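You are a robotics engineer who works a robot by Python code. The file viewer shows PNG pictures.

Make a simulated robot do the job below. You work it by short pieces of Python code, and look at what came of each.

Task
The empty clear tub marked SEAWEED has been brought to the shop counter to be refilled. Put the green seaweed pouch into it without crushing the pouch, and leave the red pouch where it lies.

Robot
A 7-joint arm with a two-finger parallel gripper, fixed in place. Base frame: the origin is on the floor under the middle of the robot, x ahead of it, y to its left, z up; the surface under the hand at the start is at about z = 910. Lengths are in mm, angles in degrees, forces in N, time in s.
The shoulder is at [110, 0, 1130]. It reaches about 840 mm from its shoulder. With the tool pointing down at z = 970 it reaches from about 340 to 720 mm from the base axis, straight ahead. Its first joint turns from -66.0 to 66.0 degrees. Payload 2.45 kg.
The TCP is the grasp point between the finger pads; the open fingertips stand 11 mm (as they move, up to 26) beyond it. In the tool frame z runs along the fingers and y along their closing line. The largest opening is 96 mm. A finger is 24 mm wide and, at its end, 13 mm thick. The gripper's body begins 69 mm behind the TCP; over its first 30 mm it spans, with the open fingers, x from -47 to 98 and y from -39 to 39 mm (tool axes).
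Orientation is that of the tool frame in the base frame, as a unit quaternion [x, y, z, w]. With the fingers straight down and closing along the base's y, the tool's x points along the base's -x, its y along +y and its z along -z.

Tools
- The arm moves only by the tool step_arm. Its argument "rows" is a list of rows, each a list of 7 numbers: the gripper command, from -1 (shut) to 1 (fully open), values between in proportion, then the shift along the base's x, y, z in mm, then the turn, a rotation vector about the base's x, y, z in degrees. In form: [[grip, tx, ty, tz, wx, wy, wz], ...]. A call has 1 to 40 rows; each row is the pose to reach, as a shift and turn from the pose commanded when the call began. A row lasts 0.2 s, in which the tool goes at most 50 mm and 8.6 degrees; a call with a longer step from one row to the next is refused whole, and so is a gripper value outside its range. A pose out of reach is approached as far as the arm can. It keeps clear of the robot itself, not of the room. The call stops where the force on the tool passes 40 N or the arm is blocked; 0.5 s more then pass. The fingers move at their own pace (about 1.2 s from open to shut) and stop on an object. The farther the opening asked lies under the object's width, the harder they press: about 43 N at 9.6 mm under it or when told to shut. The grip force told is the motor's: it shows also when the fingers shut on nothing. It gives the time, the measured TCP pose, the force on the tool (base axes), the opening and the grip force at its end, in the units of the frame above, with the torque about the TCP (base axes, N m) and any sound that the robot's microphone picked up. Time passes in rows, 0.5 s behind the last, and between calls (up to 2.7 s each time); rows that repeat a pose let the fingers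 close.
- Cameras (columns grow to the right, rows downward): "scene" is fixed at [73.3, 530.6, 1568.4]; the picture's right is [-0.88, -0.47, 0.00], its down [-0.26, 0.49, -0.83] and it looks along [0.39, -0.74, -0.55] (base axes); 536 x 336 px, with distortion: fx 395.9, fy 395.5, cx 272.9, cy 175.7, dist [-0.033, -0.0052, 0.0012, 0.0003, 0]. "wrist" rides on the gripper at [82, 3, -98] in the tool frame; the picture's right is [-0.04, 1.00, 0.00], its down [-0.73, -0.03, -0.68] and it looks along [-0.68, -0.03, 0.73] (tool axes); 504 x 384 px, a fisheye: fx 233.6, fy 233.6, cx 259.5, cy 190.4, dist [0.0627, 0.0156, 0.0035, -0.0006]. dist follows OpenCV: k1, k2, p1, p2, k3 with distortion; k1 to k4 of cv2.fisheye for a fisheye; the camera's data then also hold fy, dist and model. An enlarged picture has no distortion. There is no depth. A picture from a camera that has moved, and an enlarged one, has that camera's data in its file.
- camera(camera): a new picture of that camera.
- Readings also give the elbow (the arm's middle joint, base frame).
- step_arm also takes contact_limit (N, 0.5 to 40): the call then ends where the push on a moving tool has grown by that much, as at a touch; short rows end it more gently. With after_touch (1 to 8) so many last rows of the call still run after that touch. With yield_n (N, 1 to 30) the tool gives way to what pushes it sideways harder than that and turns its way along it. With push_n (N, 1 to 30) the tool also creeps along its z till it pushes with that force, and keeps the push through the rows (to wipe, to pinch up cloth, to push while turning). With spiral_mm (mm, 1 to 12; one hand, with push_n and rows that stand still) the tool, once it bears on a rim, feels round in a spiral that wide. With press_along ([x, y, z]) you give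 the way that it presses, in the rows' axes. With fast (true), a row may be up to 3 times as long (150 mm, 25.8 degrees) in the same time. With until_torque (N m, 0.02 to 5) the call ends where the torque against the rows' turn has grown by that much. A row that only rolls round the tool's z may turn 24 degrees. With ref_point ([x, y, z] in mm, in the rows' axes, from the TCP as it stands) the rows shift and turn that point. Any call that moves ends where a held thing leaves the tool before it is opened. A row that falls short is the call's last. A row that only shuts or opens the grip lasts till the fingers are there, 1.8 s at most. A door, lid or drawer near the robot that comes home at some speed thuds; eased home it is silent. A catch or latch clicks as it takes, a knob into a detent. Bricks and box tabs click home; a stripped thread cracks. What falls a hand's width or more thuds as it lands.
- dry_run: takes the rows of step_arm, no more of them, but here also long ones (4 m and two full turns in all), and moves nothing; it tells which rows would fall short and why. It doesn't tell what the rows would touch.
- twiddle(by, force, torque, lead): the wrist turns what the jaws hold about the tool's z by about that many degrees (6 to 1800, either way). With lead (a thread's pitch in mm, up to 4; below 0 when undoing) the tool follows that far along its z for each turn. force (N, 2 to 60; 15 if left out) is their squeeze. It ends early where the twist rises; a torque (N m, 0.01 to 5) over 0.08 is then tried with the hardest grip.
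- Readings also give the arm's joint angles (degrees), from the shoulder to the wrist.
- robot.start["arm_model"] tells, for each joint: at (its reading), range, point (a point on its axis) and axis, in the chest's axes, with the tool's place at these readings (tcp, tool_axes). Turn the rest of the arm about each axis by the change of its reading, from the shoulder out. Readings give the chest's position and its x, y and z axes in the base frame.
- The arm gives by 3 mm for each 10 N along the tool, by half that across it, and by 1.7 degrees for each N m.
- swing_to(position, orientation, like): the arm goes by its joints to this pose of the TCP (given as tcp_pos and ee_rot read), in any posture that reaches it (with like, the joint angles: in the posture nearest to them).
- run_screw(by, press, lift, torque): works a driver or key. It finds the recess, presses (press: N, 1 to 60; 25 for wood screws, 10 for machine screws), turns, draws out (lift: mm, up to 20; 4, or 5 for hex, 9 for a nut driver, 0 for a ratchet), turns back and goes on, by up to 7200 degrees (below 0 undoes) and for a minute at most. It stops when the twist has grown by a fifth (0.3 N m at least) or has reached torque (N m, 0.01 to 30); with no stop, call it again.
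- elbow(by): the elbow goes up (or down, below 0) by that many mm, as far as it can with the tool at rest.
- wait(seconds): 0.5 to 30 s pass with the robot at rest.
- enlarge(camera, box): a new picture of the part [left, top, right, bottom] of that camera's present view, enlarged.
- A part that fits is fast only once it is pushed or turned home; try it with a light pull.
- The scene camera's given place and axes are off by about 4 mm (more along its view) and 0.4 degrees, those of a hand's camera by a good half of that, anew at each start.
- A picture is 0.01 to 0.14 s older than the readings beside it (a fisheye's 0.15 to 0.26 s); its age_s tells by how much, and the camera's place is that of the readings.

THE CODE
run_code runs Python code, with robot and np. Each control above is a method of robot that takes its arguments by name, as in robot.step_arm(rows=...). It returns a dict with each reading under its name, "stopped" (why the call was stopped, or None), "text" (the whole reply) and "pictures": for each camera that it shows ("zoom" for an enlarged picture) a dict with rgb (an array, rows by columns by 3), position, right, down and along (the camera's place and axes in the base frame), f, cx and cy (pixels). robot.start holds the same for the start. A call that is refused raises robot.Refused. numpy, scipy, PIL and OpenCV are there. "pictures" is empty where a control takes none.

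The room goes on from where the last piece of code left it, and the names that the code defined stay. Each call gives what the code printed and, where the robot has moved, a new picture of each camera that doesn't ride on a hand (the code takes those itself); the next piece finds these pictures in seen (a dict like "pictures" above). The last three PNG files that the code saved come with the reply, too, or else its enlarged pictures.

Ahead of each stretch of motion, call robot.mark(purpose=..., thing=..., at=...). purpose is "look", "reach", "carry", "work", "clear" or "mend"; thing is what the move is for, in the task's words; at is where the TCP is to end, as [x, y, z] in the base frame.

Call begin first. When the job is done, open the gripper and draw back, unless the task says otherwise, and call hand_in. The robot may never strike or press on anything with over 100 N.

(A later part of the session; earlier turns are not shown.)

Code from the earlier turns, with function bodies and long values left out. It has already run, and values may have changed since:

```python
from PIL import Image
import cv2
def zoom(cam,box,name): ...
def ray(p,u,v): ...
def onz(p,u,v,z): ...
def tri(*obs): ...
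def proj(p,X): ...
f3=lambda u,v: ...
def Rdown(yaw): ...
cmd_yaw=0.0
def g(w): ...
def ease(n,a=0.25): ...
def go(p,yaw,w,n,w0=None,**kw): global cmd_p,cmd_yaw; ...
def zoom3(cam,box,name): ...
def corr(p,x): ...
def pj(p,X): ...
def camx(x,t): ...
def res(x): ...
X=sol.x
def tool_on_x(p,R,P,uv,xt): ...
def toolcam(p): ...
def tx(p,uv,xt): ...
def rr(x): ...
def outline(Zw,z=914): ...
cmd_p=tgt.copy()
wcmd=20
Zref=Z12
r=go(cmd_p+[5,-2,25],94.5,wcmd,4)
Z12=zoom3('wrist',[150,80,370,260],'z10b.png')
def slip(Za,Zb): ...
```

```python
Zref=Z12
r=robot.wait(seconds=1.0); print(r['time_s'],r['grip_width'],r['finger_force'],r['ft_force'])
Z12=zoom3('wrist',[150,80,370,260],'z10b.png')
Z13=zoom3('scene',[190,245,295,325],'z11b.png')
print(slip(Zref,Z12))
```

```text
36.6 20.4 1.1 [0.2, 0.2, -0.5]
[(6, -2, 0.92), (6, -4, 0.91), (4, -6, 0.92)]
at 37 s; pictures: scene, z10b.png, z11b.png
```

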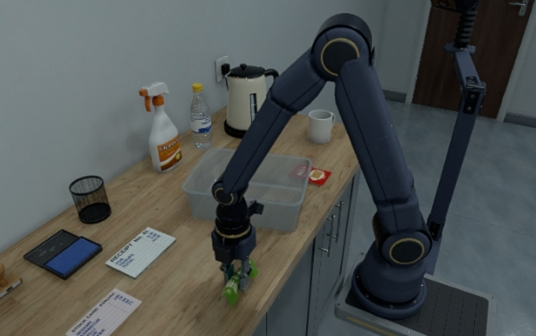

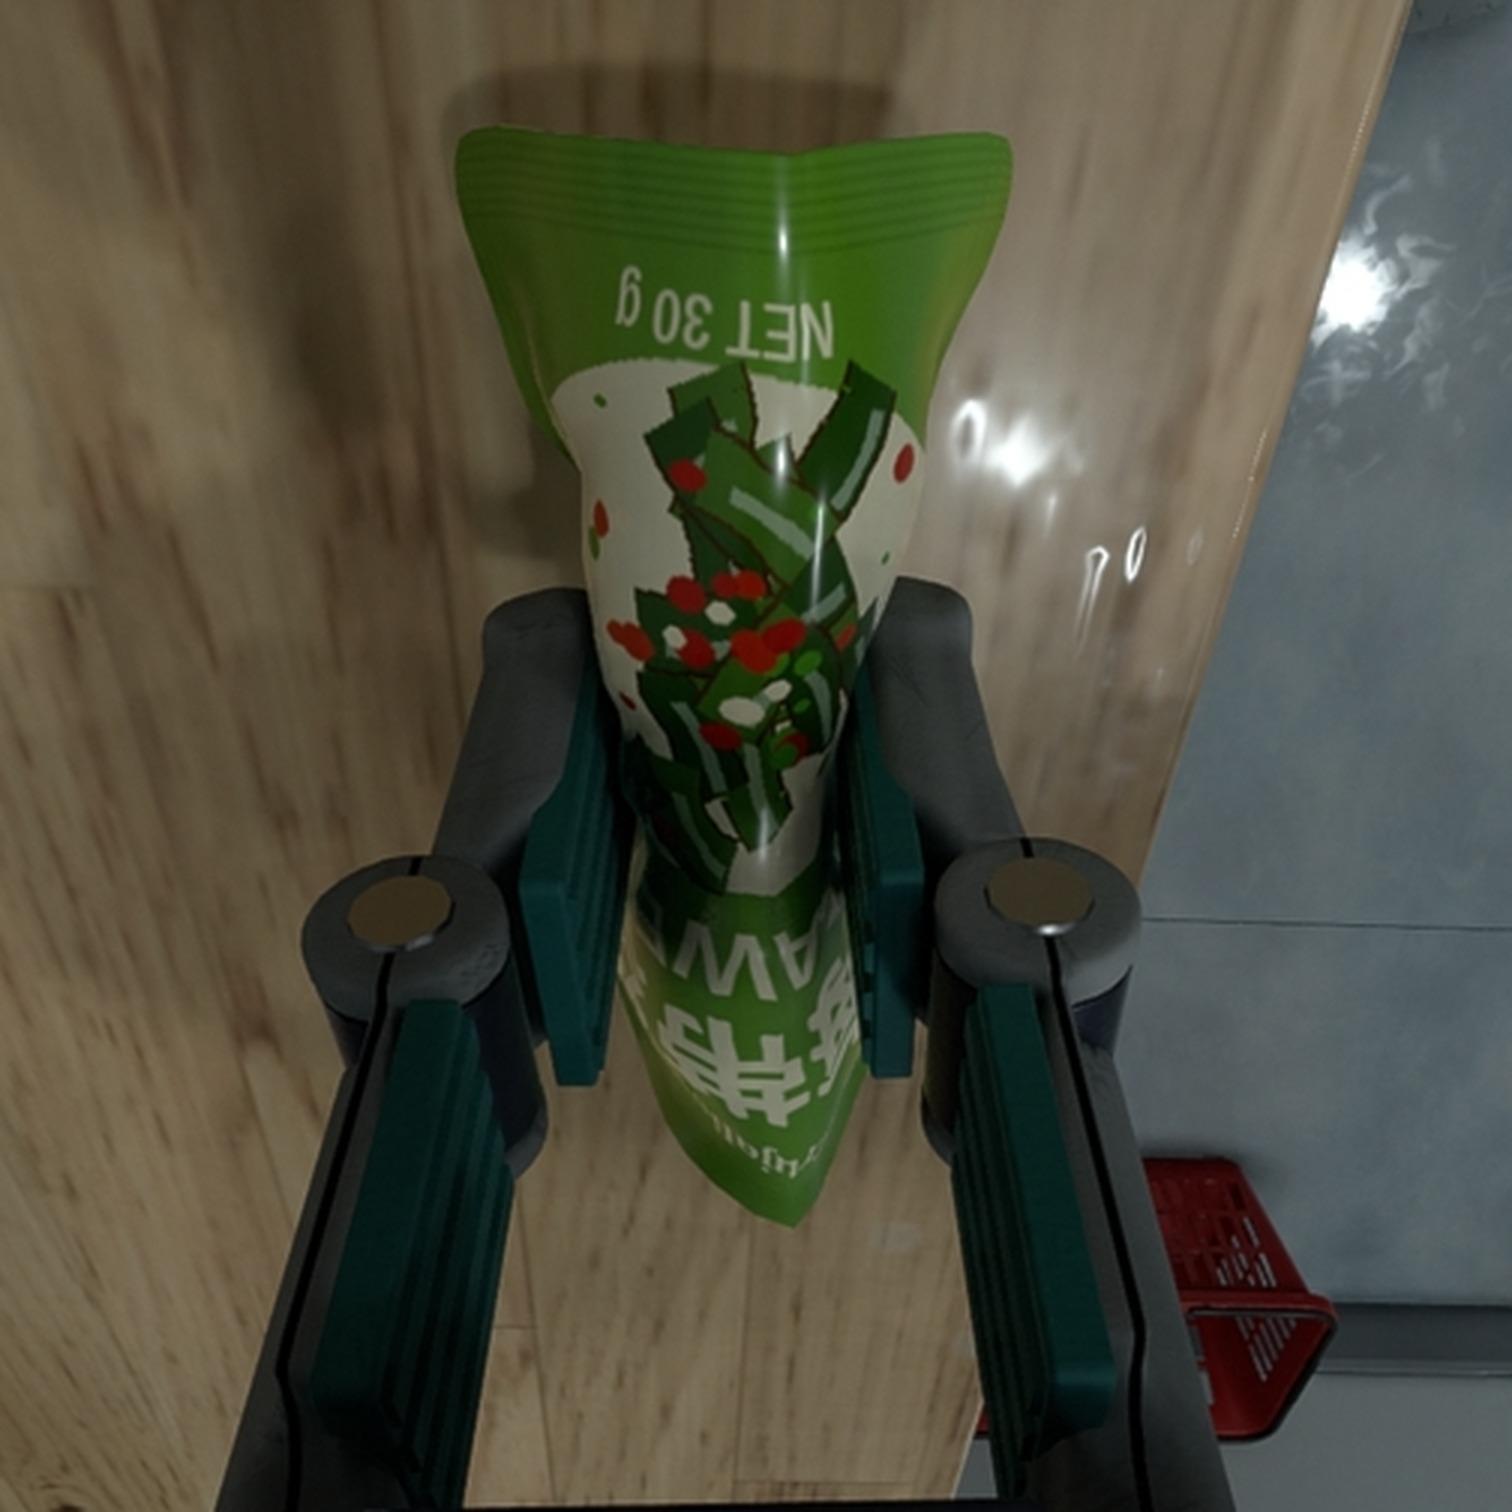

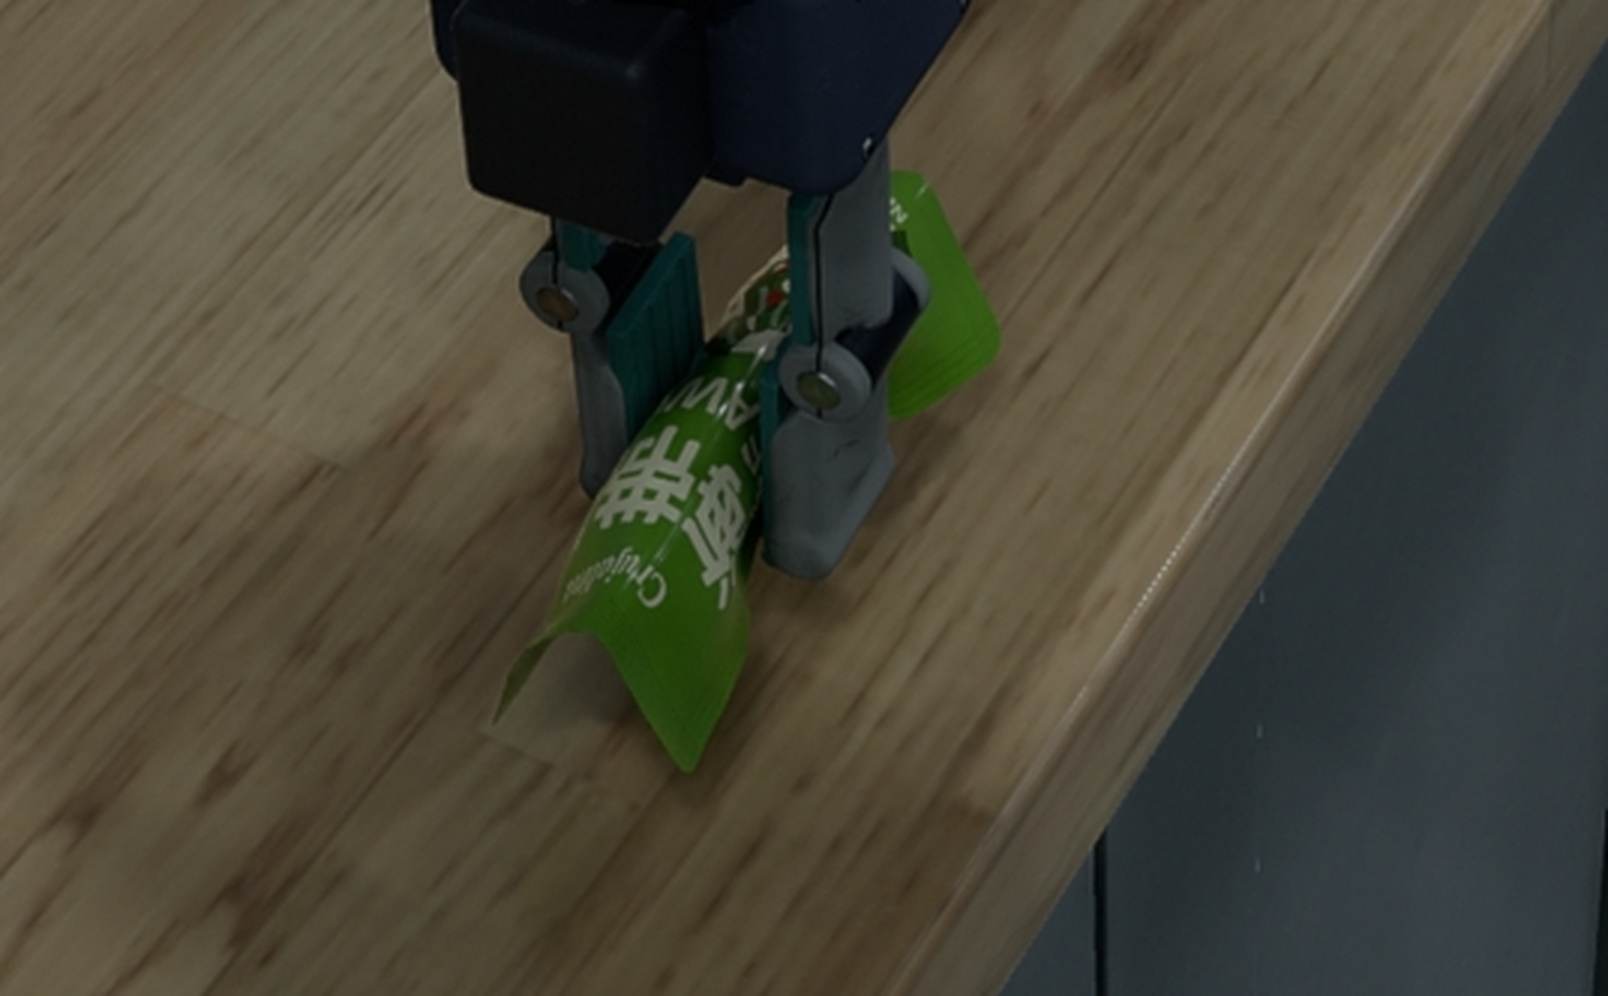

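```python
Zref=Z12; Sref=Z13
r=robot.wait(seconds=0.5); print(r['time_s'],r['grip_width'],r['finger_force'],r['ft_force'])
Z12=zoom3('wrist',[150,80,370,260],'z10b.png')
print(slip(Zref,Z12))
```

```text
37.1 20.4 1.0 [0.4, -0.7, -0.5]
[(0, 0, 1.0), (0, 0, 1.0), (0, 0, 1.0)]
at 37 s; pictures: scene, z10b.png
```

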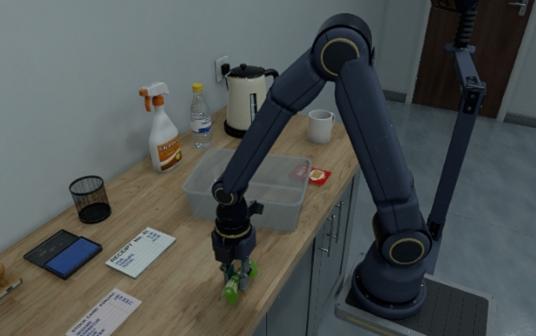

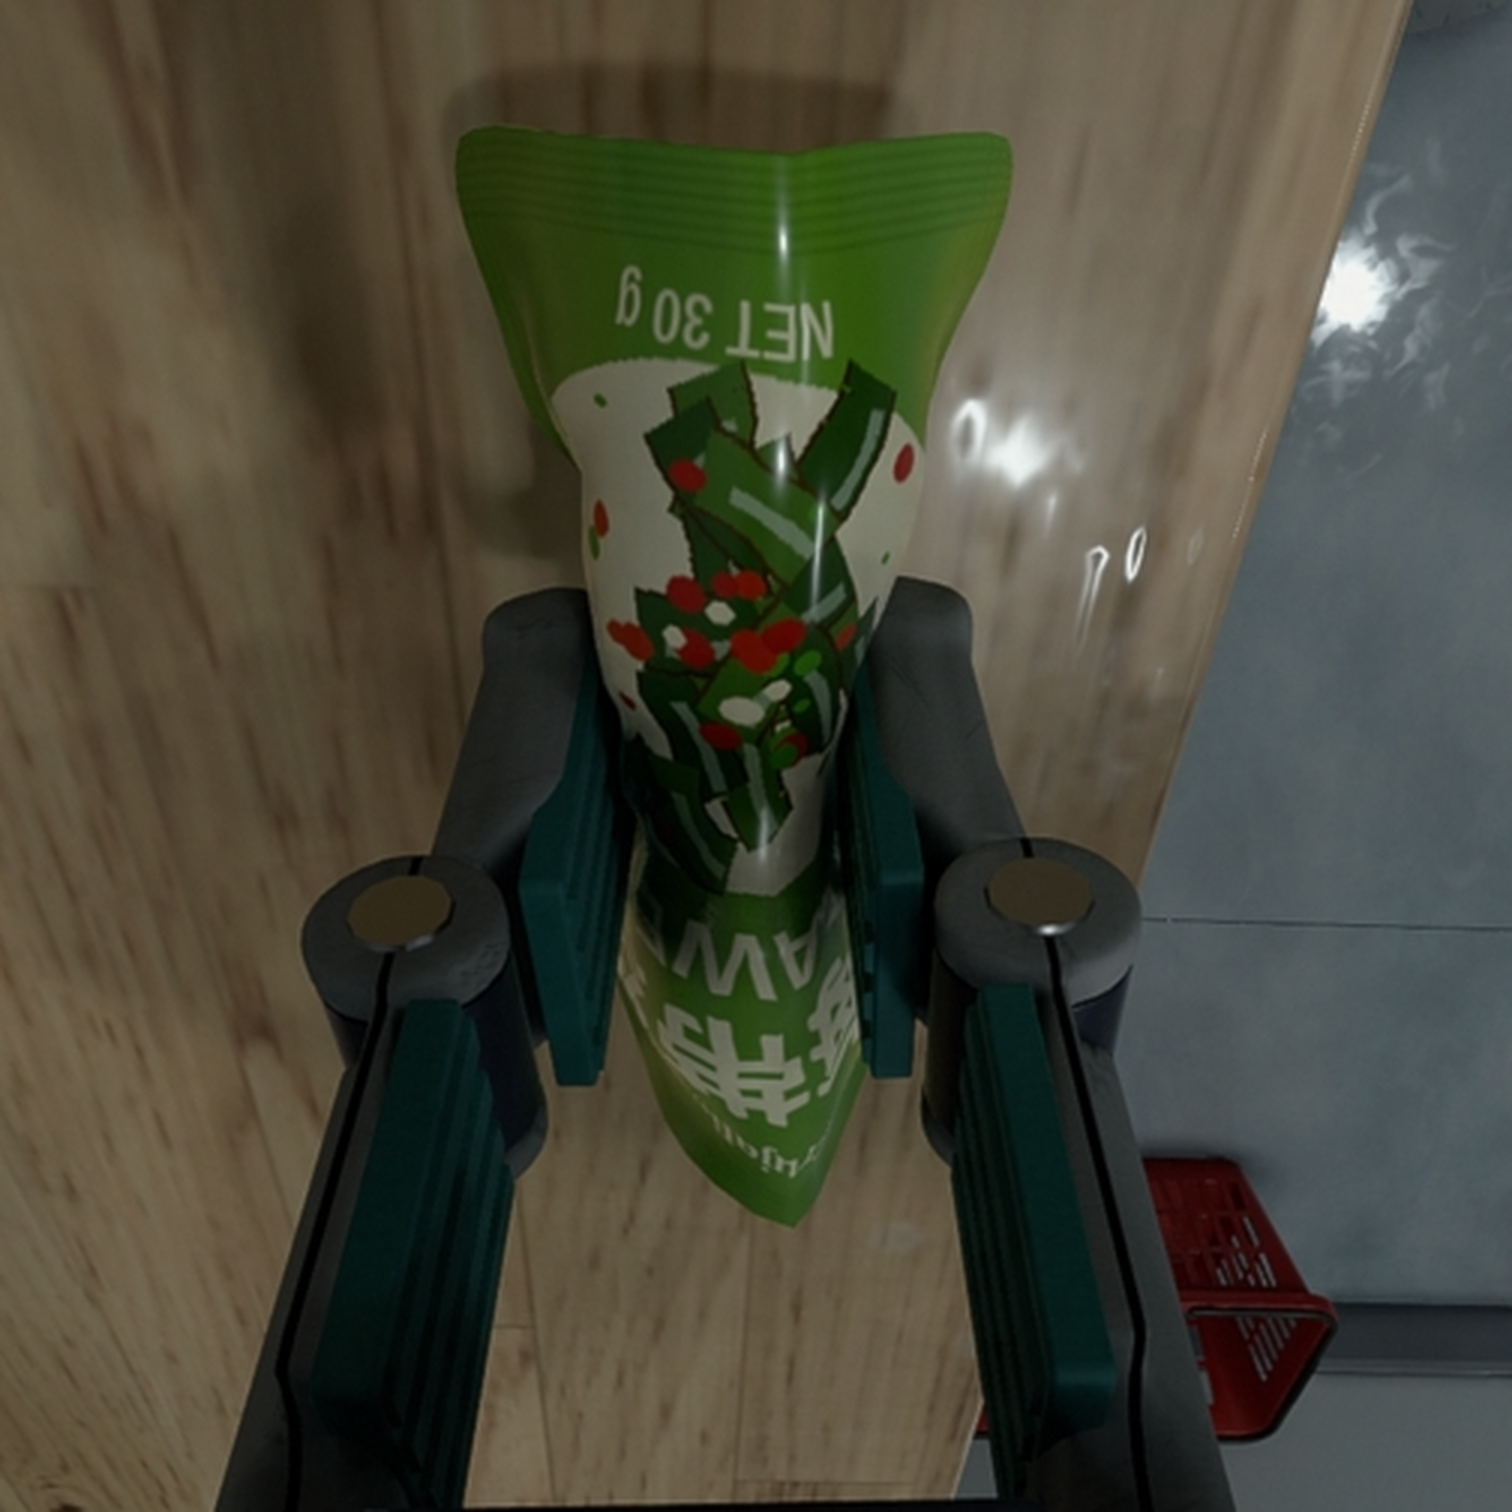

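```python
from scipy.special import comb
end=np.array([523,-198,946.])
C=np.array([cmd_p,cmd_p+[0,0,110],[400,50,1150],[523,-198,1150],[523,-198,1070],end])
t=np.linspace(0,1,600); B=sum(comb(5,i)*((1-t)**(5-i)*t**i)[:,None]*C[i] for i in range(6))
L=np.r_[0,np.cumsum(np.linalg.norm(np.diff(B,axis=0),axis=1))]
n=24; u=np.arange(1,n+1)/n; s=u*u*(3-2*u)
path=np.stack([np.interp(s*L[-1],L,B[:,k]) for k in range(3)],1)
q=np.clip((u-0.08)/0.72,0,1); yaws=94.5+(16-94.5)*q*q*(3-2*q)
# clearance of the pouch's lower corners from the near rim
a_=np.array([342.5,-132.8,1011]); b_=np.array([631,-54,1011]); e_=(b_-a_)/np.linalg.norm(b_-a_)
cl=min(np.linalg.norm(np.cross(p+Rdown(y).apply([sx,sy,36])-a_,e_)) for p,y in zip(path,yaws) for sx in (-58,-30,0,30,58) for sy in (-28,28))
rows=[[g(wcmd),*map(float,p-cmd_p),0,0,float(y-cmd_yaw)] for p,y in zip(path,yaws)]
dr=robot.dry_run(rows=rows)['text']; print(L[-1],path[:,2].max(),cl,dr)
assert cl>30 and 'every row is in reach' in dr
robot.mark(purpose='carry',thing='green seaweed pouch',at=list(map(float,end)))
r=robot.step_arm(rows=rows); print(r['stopped'],r['text'])
if not r['stopped']: cmd_p=end.copy(); cmd_yaw=16
W3=robot.camera(camera='wrist')['pictures']['wrist']
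Image.fromarray(W3['rgb']).resize((1512,1152),Image.LANCZOS).save('w.png')
Z13=zoom3('scene',[170,135,340,245],'z11b.png')
```

```text
509.1420822247666 1113.356009110076 46.08417488362057 every row is in reach
None time_s: 42.2
tcp_pos: [519.9, -198.6, 947.7]
ee_rot: [-0.138, 0.99, 0.0, -0.001]
ft_force: [-0.1, 0.5, 0.4]
moment: [-0.04, 0.0, 0.04]
grip_width: 19.9
finger_force: 0.4
joint angles: [5.5, 43.5, -28.8, 96.1, 26.7, 47.5, -61.9]
elbow: [349.0, -34.1, 1346.1]
joints allow a turn about the tool's z of: [260.0, -170.0]
chest position: [109.8, 0.6, 1129.6]
chest axes: [[1.0, 0.0, 0.0], [0.0, 1.0, 0.0], [0.0, 0.0, 1.0]]
at 42 s; pictures: scene, w.png, z11b.png
```

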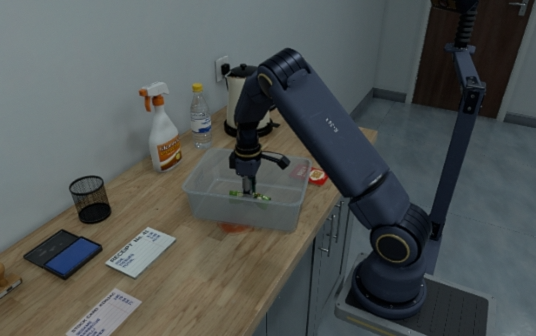

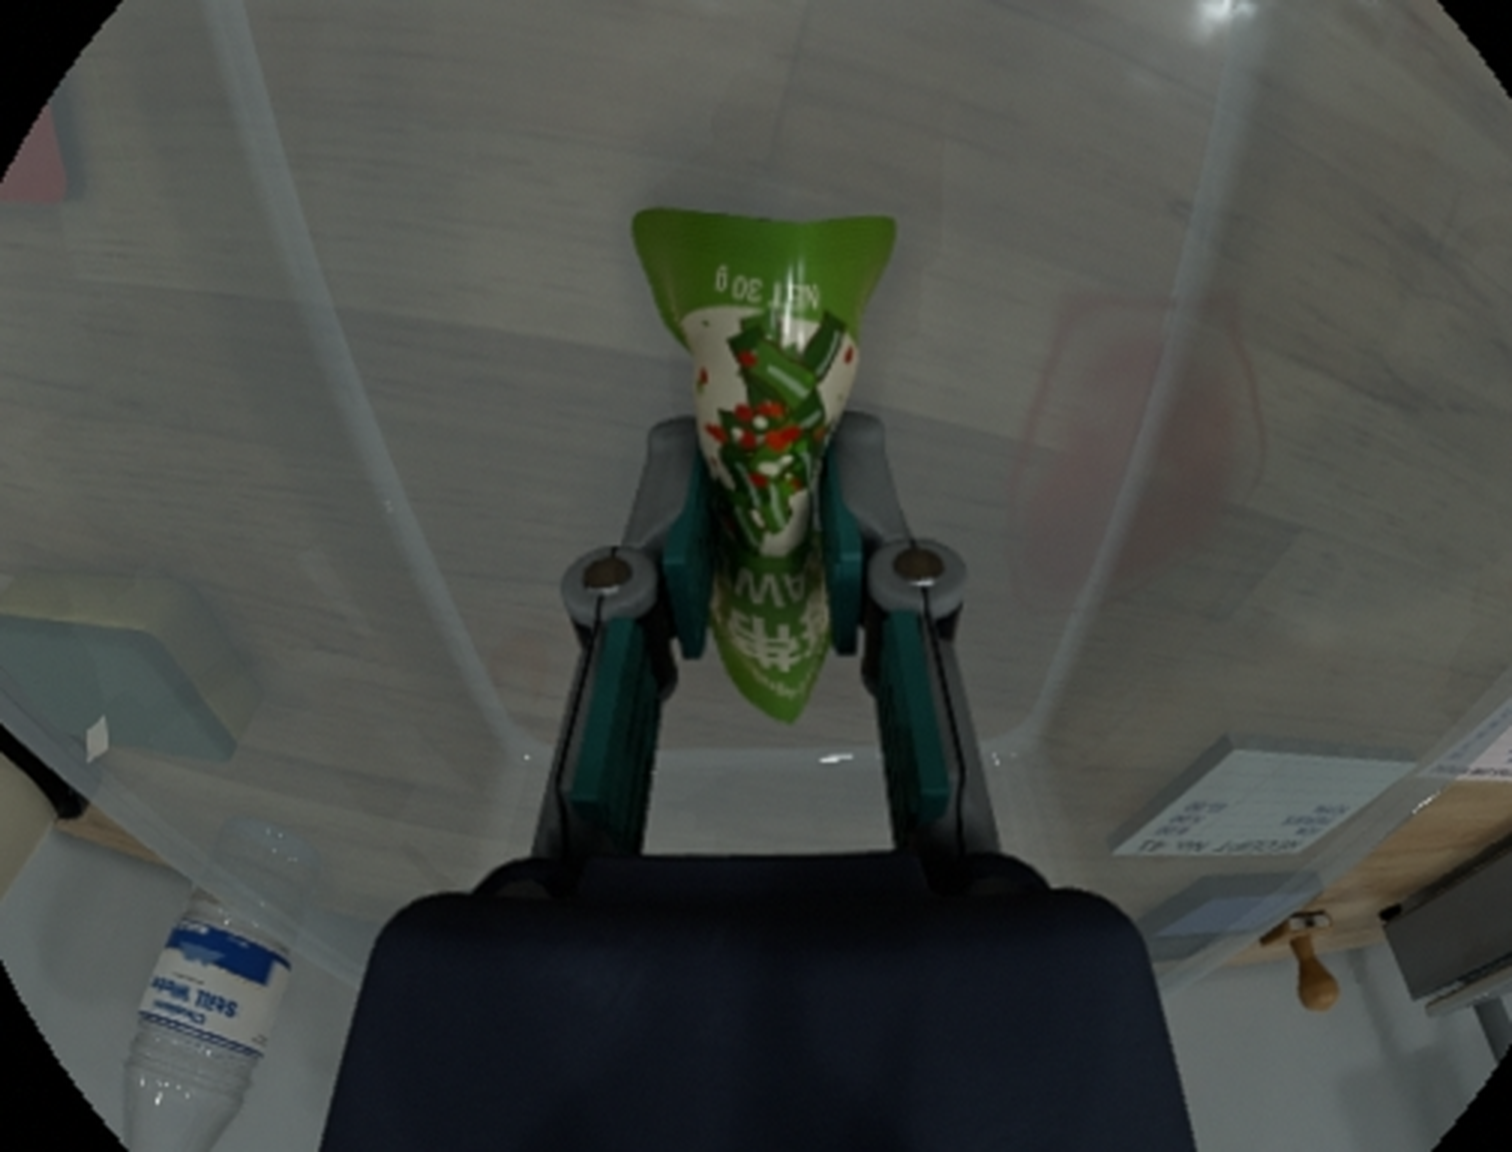

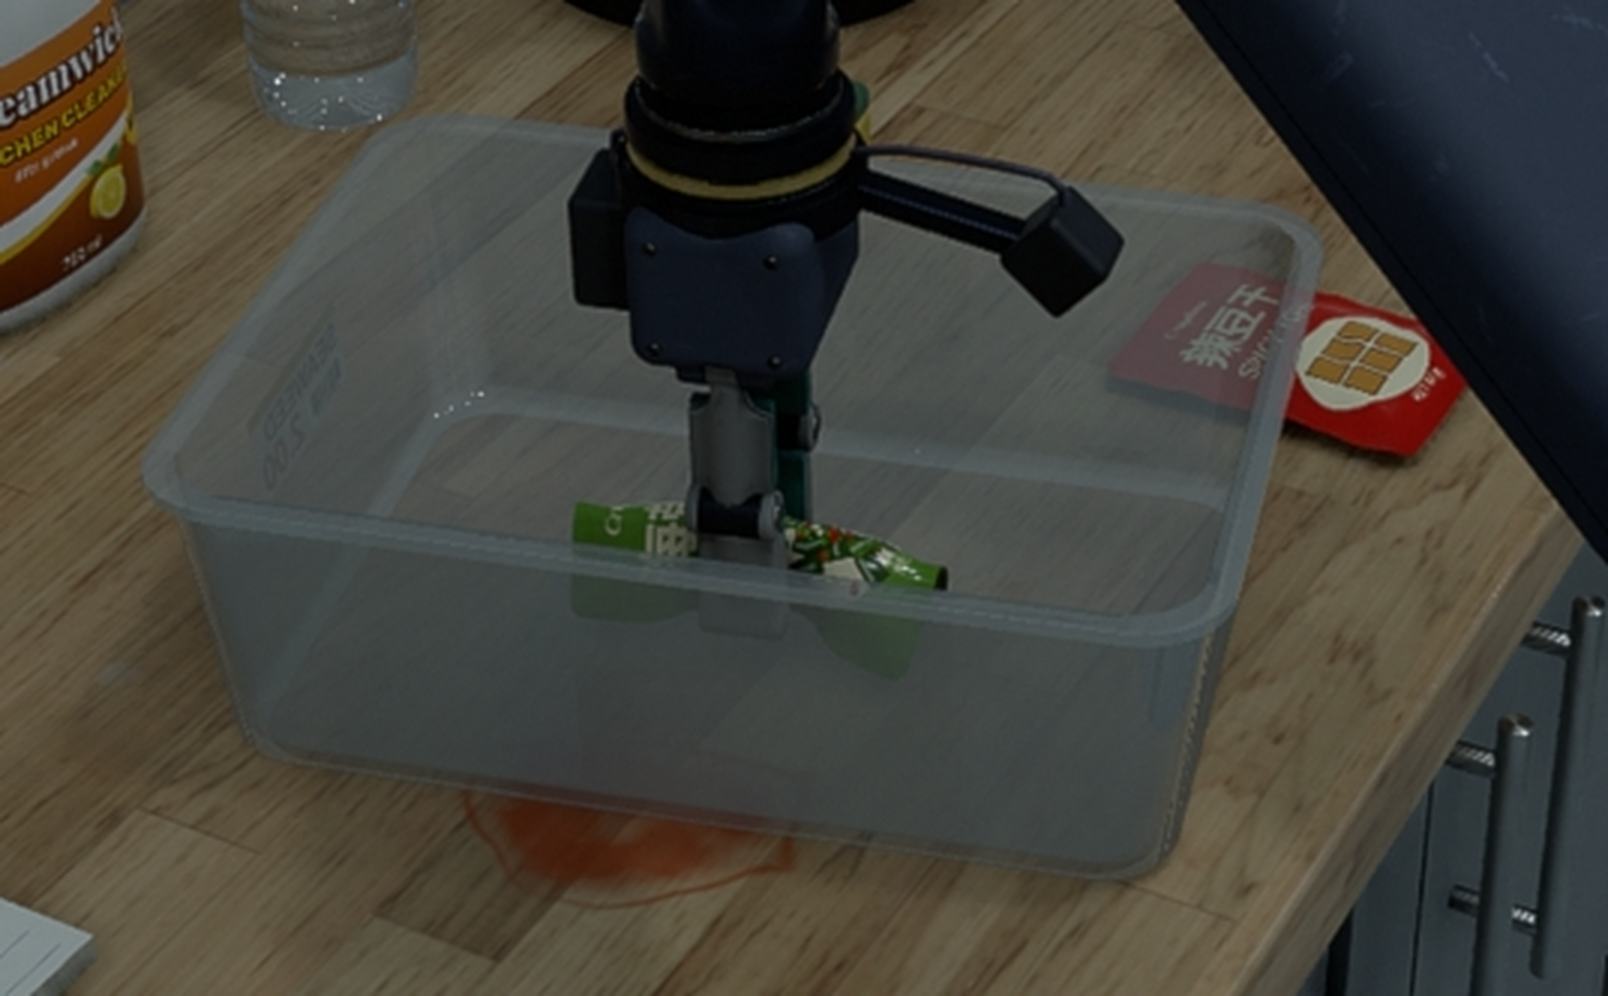

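```python
robot.mark(purpose='clear',thing='green seaweed pouch',at=[523,-198,1146])
rows=[[g(88),0,0,-1.5,0,0,0]]+[[g(88),0,0,float(-1.5+201.5*s),0,0,0] for s in ease(9,0.35)]
r=robot.step_arm(rows=rows); print(r['stopped'],r['text']); cmd_p=cmd_p+[0,0,200]
W4=robot.camera(camera='wrist')['pictures']['wrist']
Image.fromarray(W4['rgb']).resize((1512,1152),Image.LANCZOS).save('w.png')
c=proj(W4,[521,-198,918])
Z12=zoom3('wrist',[int(c[0]-60),max(0,int(c[1]-60)),int(c[0]+60),int(c[1]+60)],'z10b.png')
Z13=zoom3('scene',[170,135,340,245],'z11b.png')
```

```text
None time_s: 44.7
tcp_pos: [520.8, -194.9, 1143.3]
ee_rot: [-0.138, 0.99, 0.0, 0.002]
ft_force: [0.1, -0.1, -0.1]
moment: [0.0, -0.02, 0.02]
grip_width: 87.9
finger_force: 0.1
joint angles: [1.3, 28.6, -36.2, 80.1, 16.9, 76.6, -53.9]
elbow: [286.9, -22.5, 1404.4]
joints allow a turn about the tool's z of: [250.0, -130.0]
chest position: [109.8, 0.6, 1129.6]
chest axes: [[1.0, 0.0, 0.0], [0.0, 1.0, 0.0], [0.0, 0.0, 1.0]]
at 45 s; pictures: scene, w.png, z10b.png, z11b.png
```

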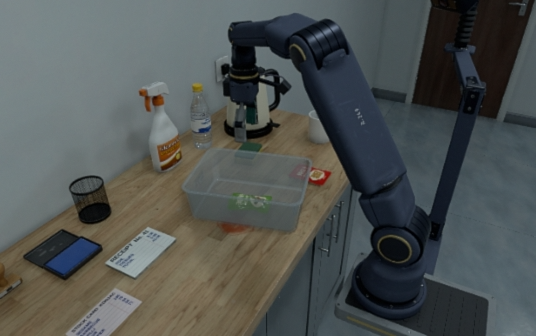

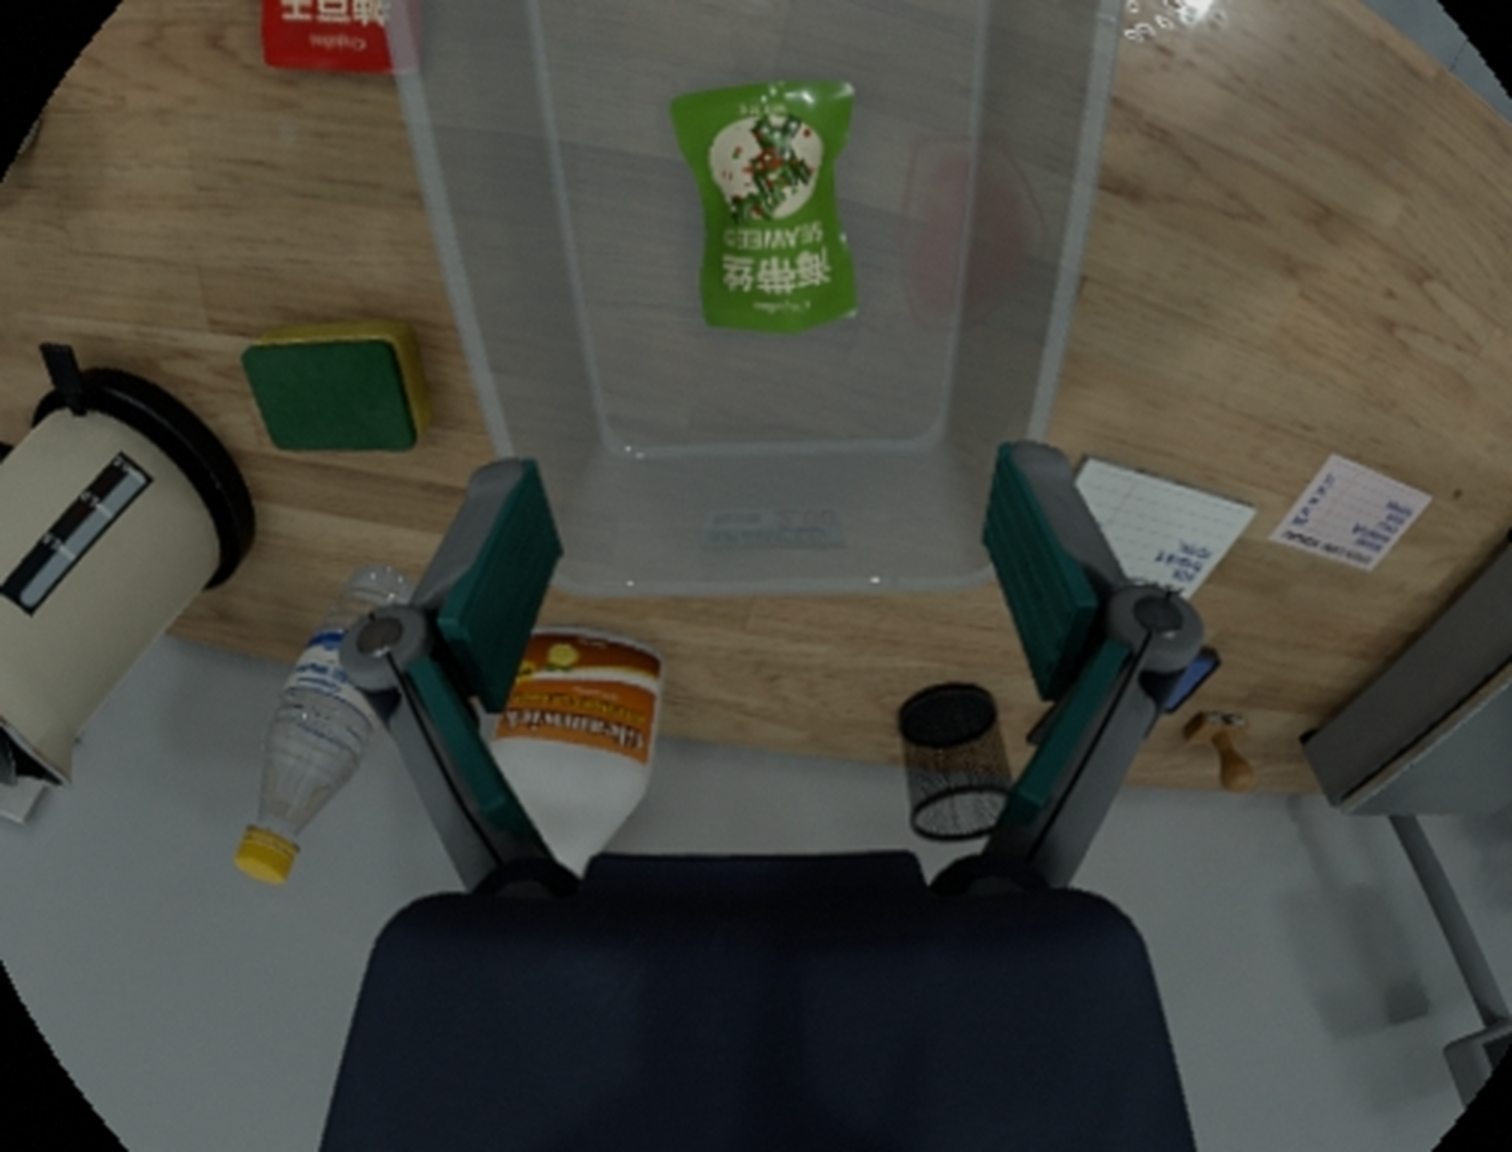

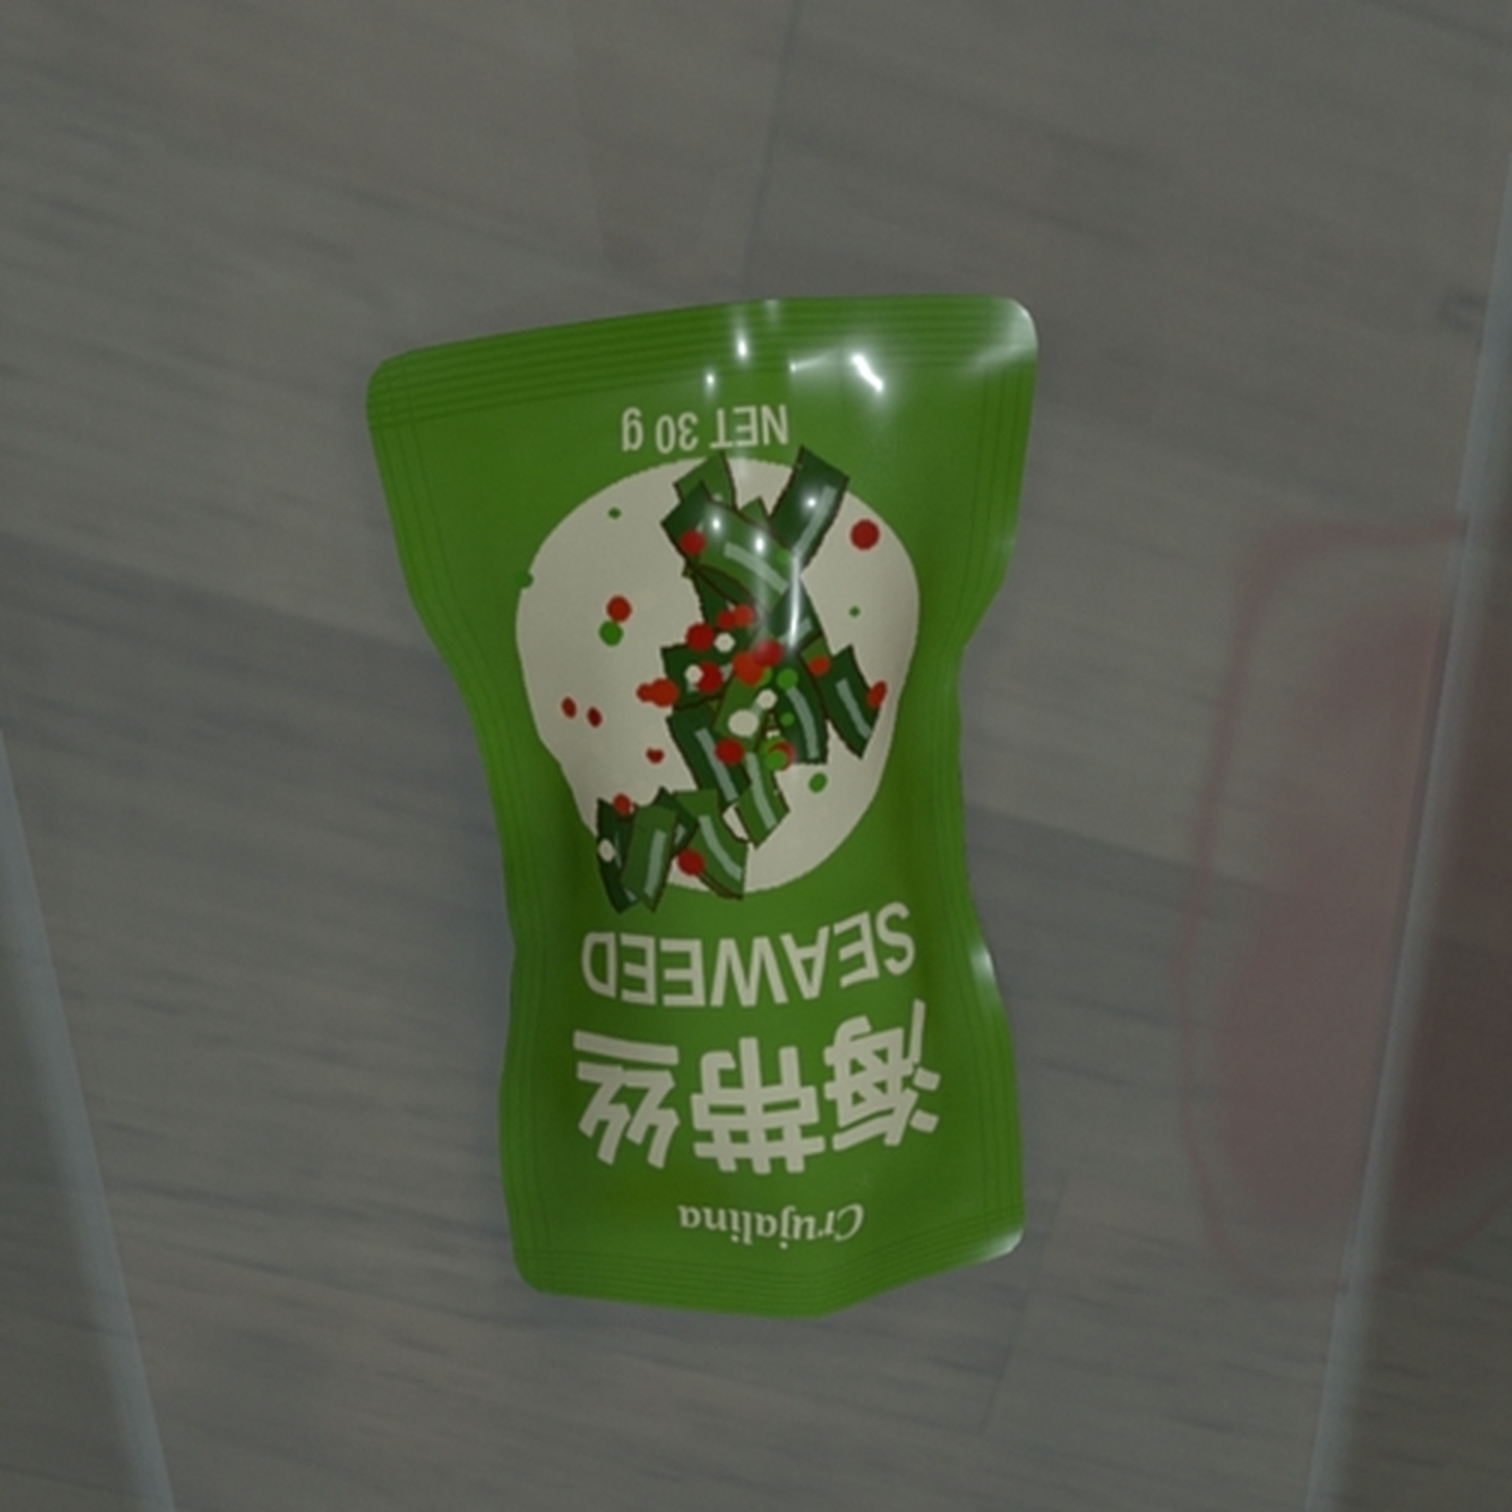

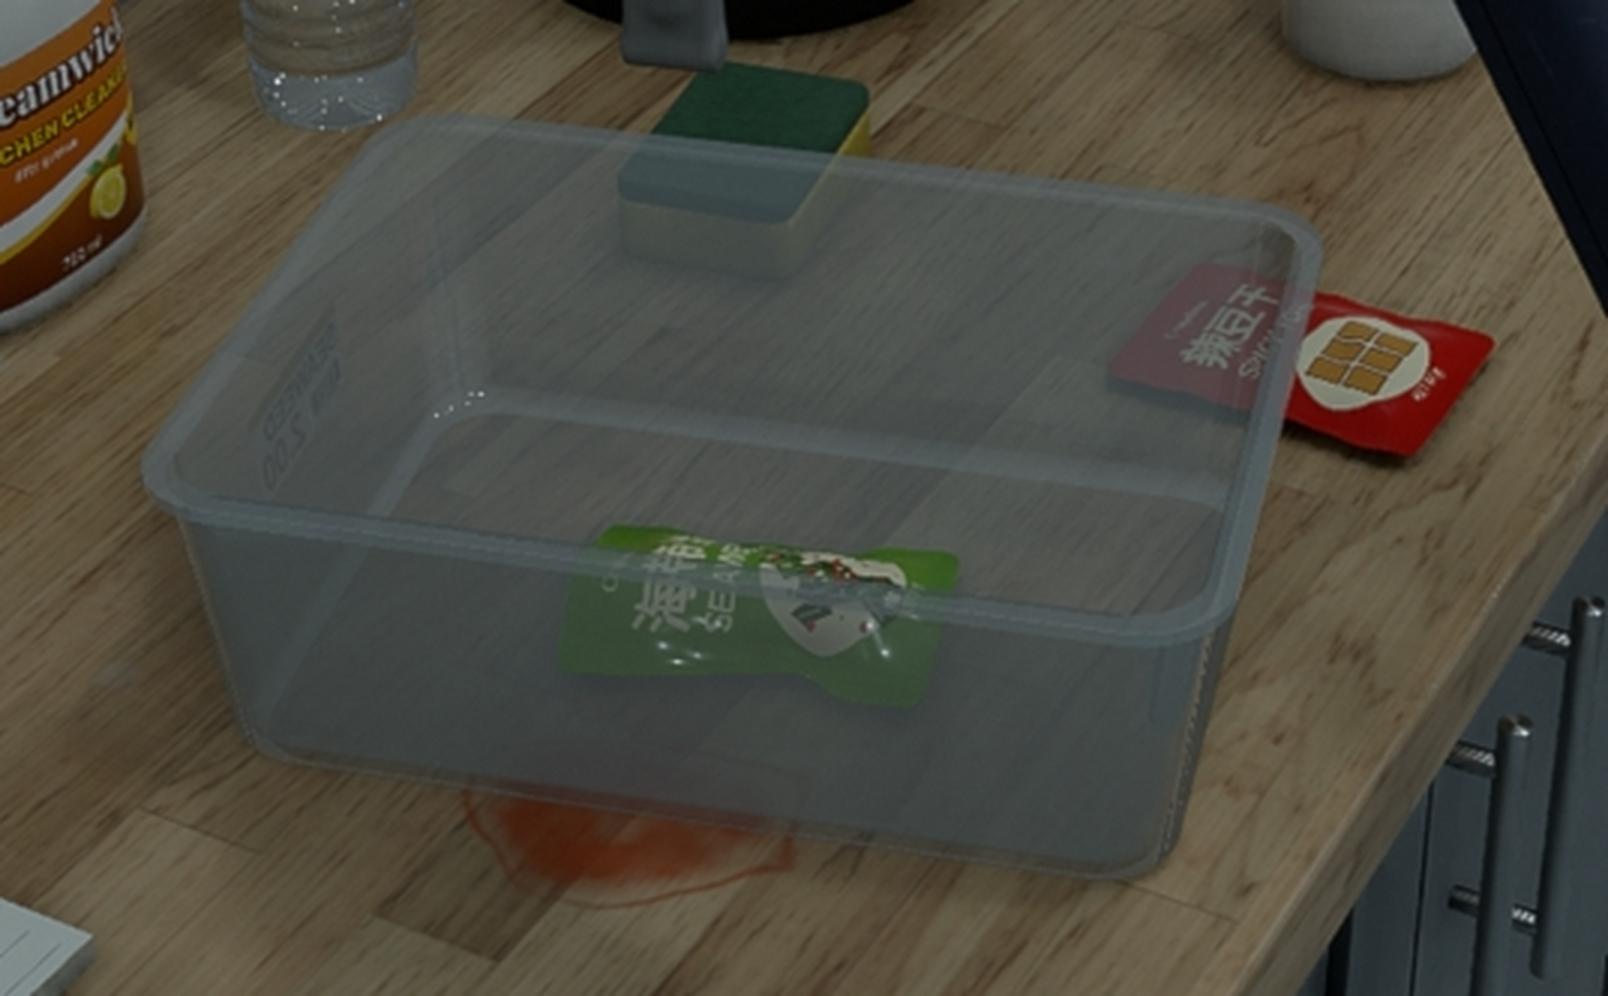

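```python
r=robot.wait(seconds=5)
Z12=zoom3('wrist',[int(c[0]-60),max(0,int(c[1]-60)),int(c[0]+60),int(c[1]+60)],'z10b.png')
p=corr(Z12,X[6:12]); h=cv2.cvtColor(Z12['rgb'],cv2.COLOR_RGB2HSV); m=(h[...,0]>35)&(h[...,0]<60)&(h[...,1]>110)
for v in (135,200,240,280,320,380):
    i=np.where(m[v])[0]; print(v,np.linalg.norm(onz(p,i.min(),v,914)-onz(p,i.max(),v,914)))
```

```text
135 77.07140103690857
200 70.28463827111766
240 61.172171542382536
280 60.04420905095018
320 60.85569782534273
380 73.42832116591364
at 50 s; pictures: scene, z10b.png
```

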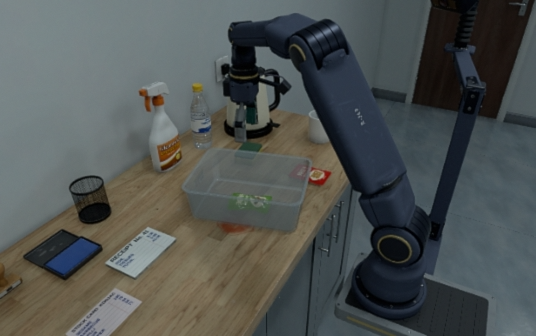

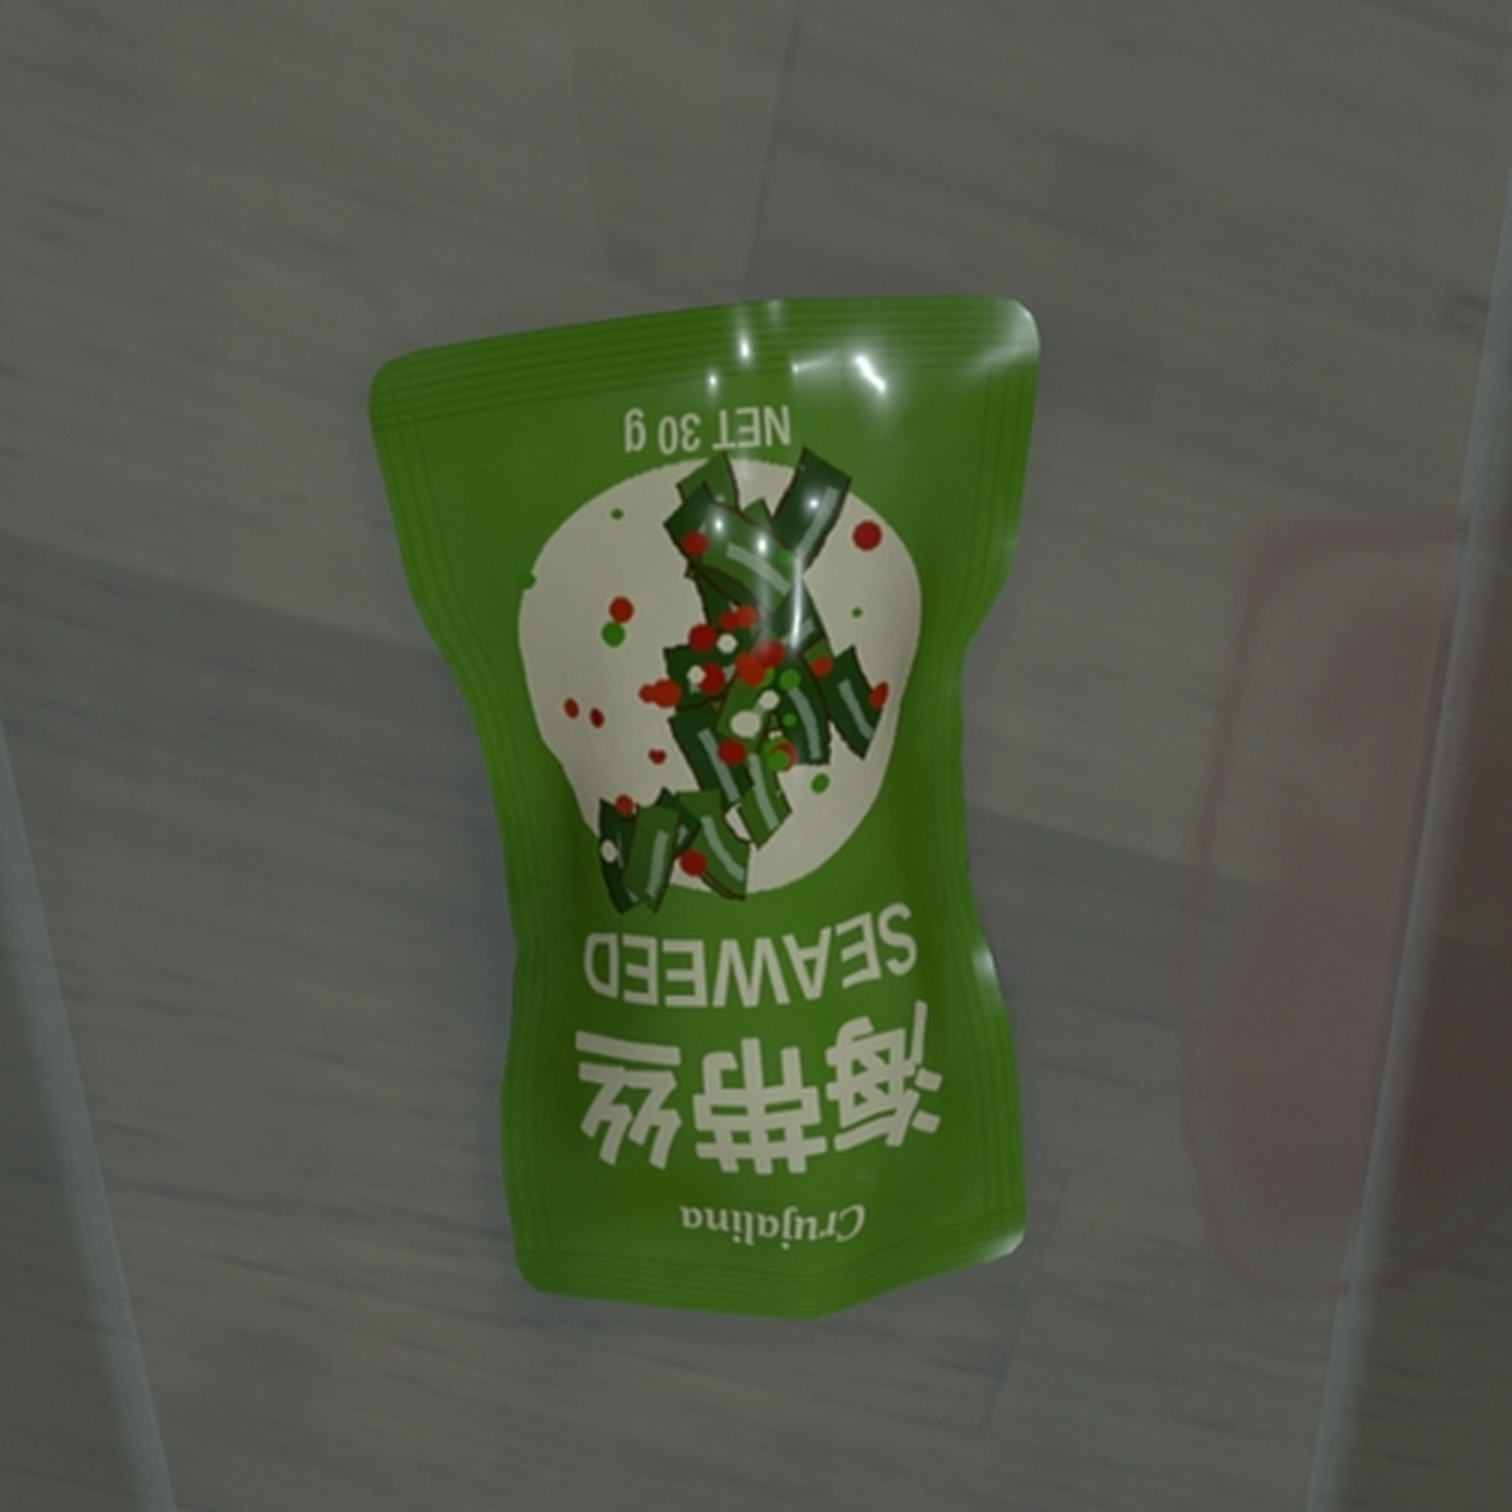

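Request:
hand_in()

```text
Handed in.
```

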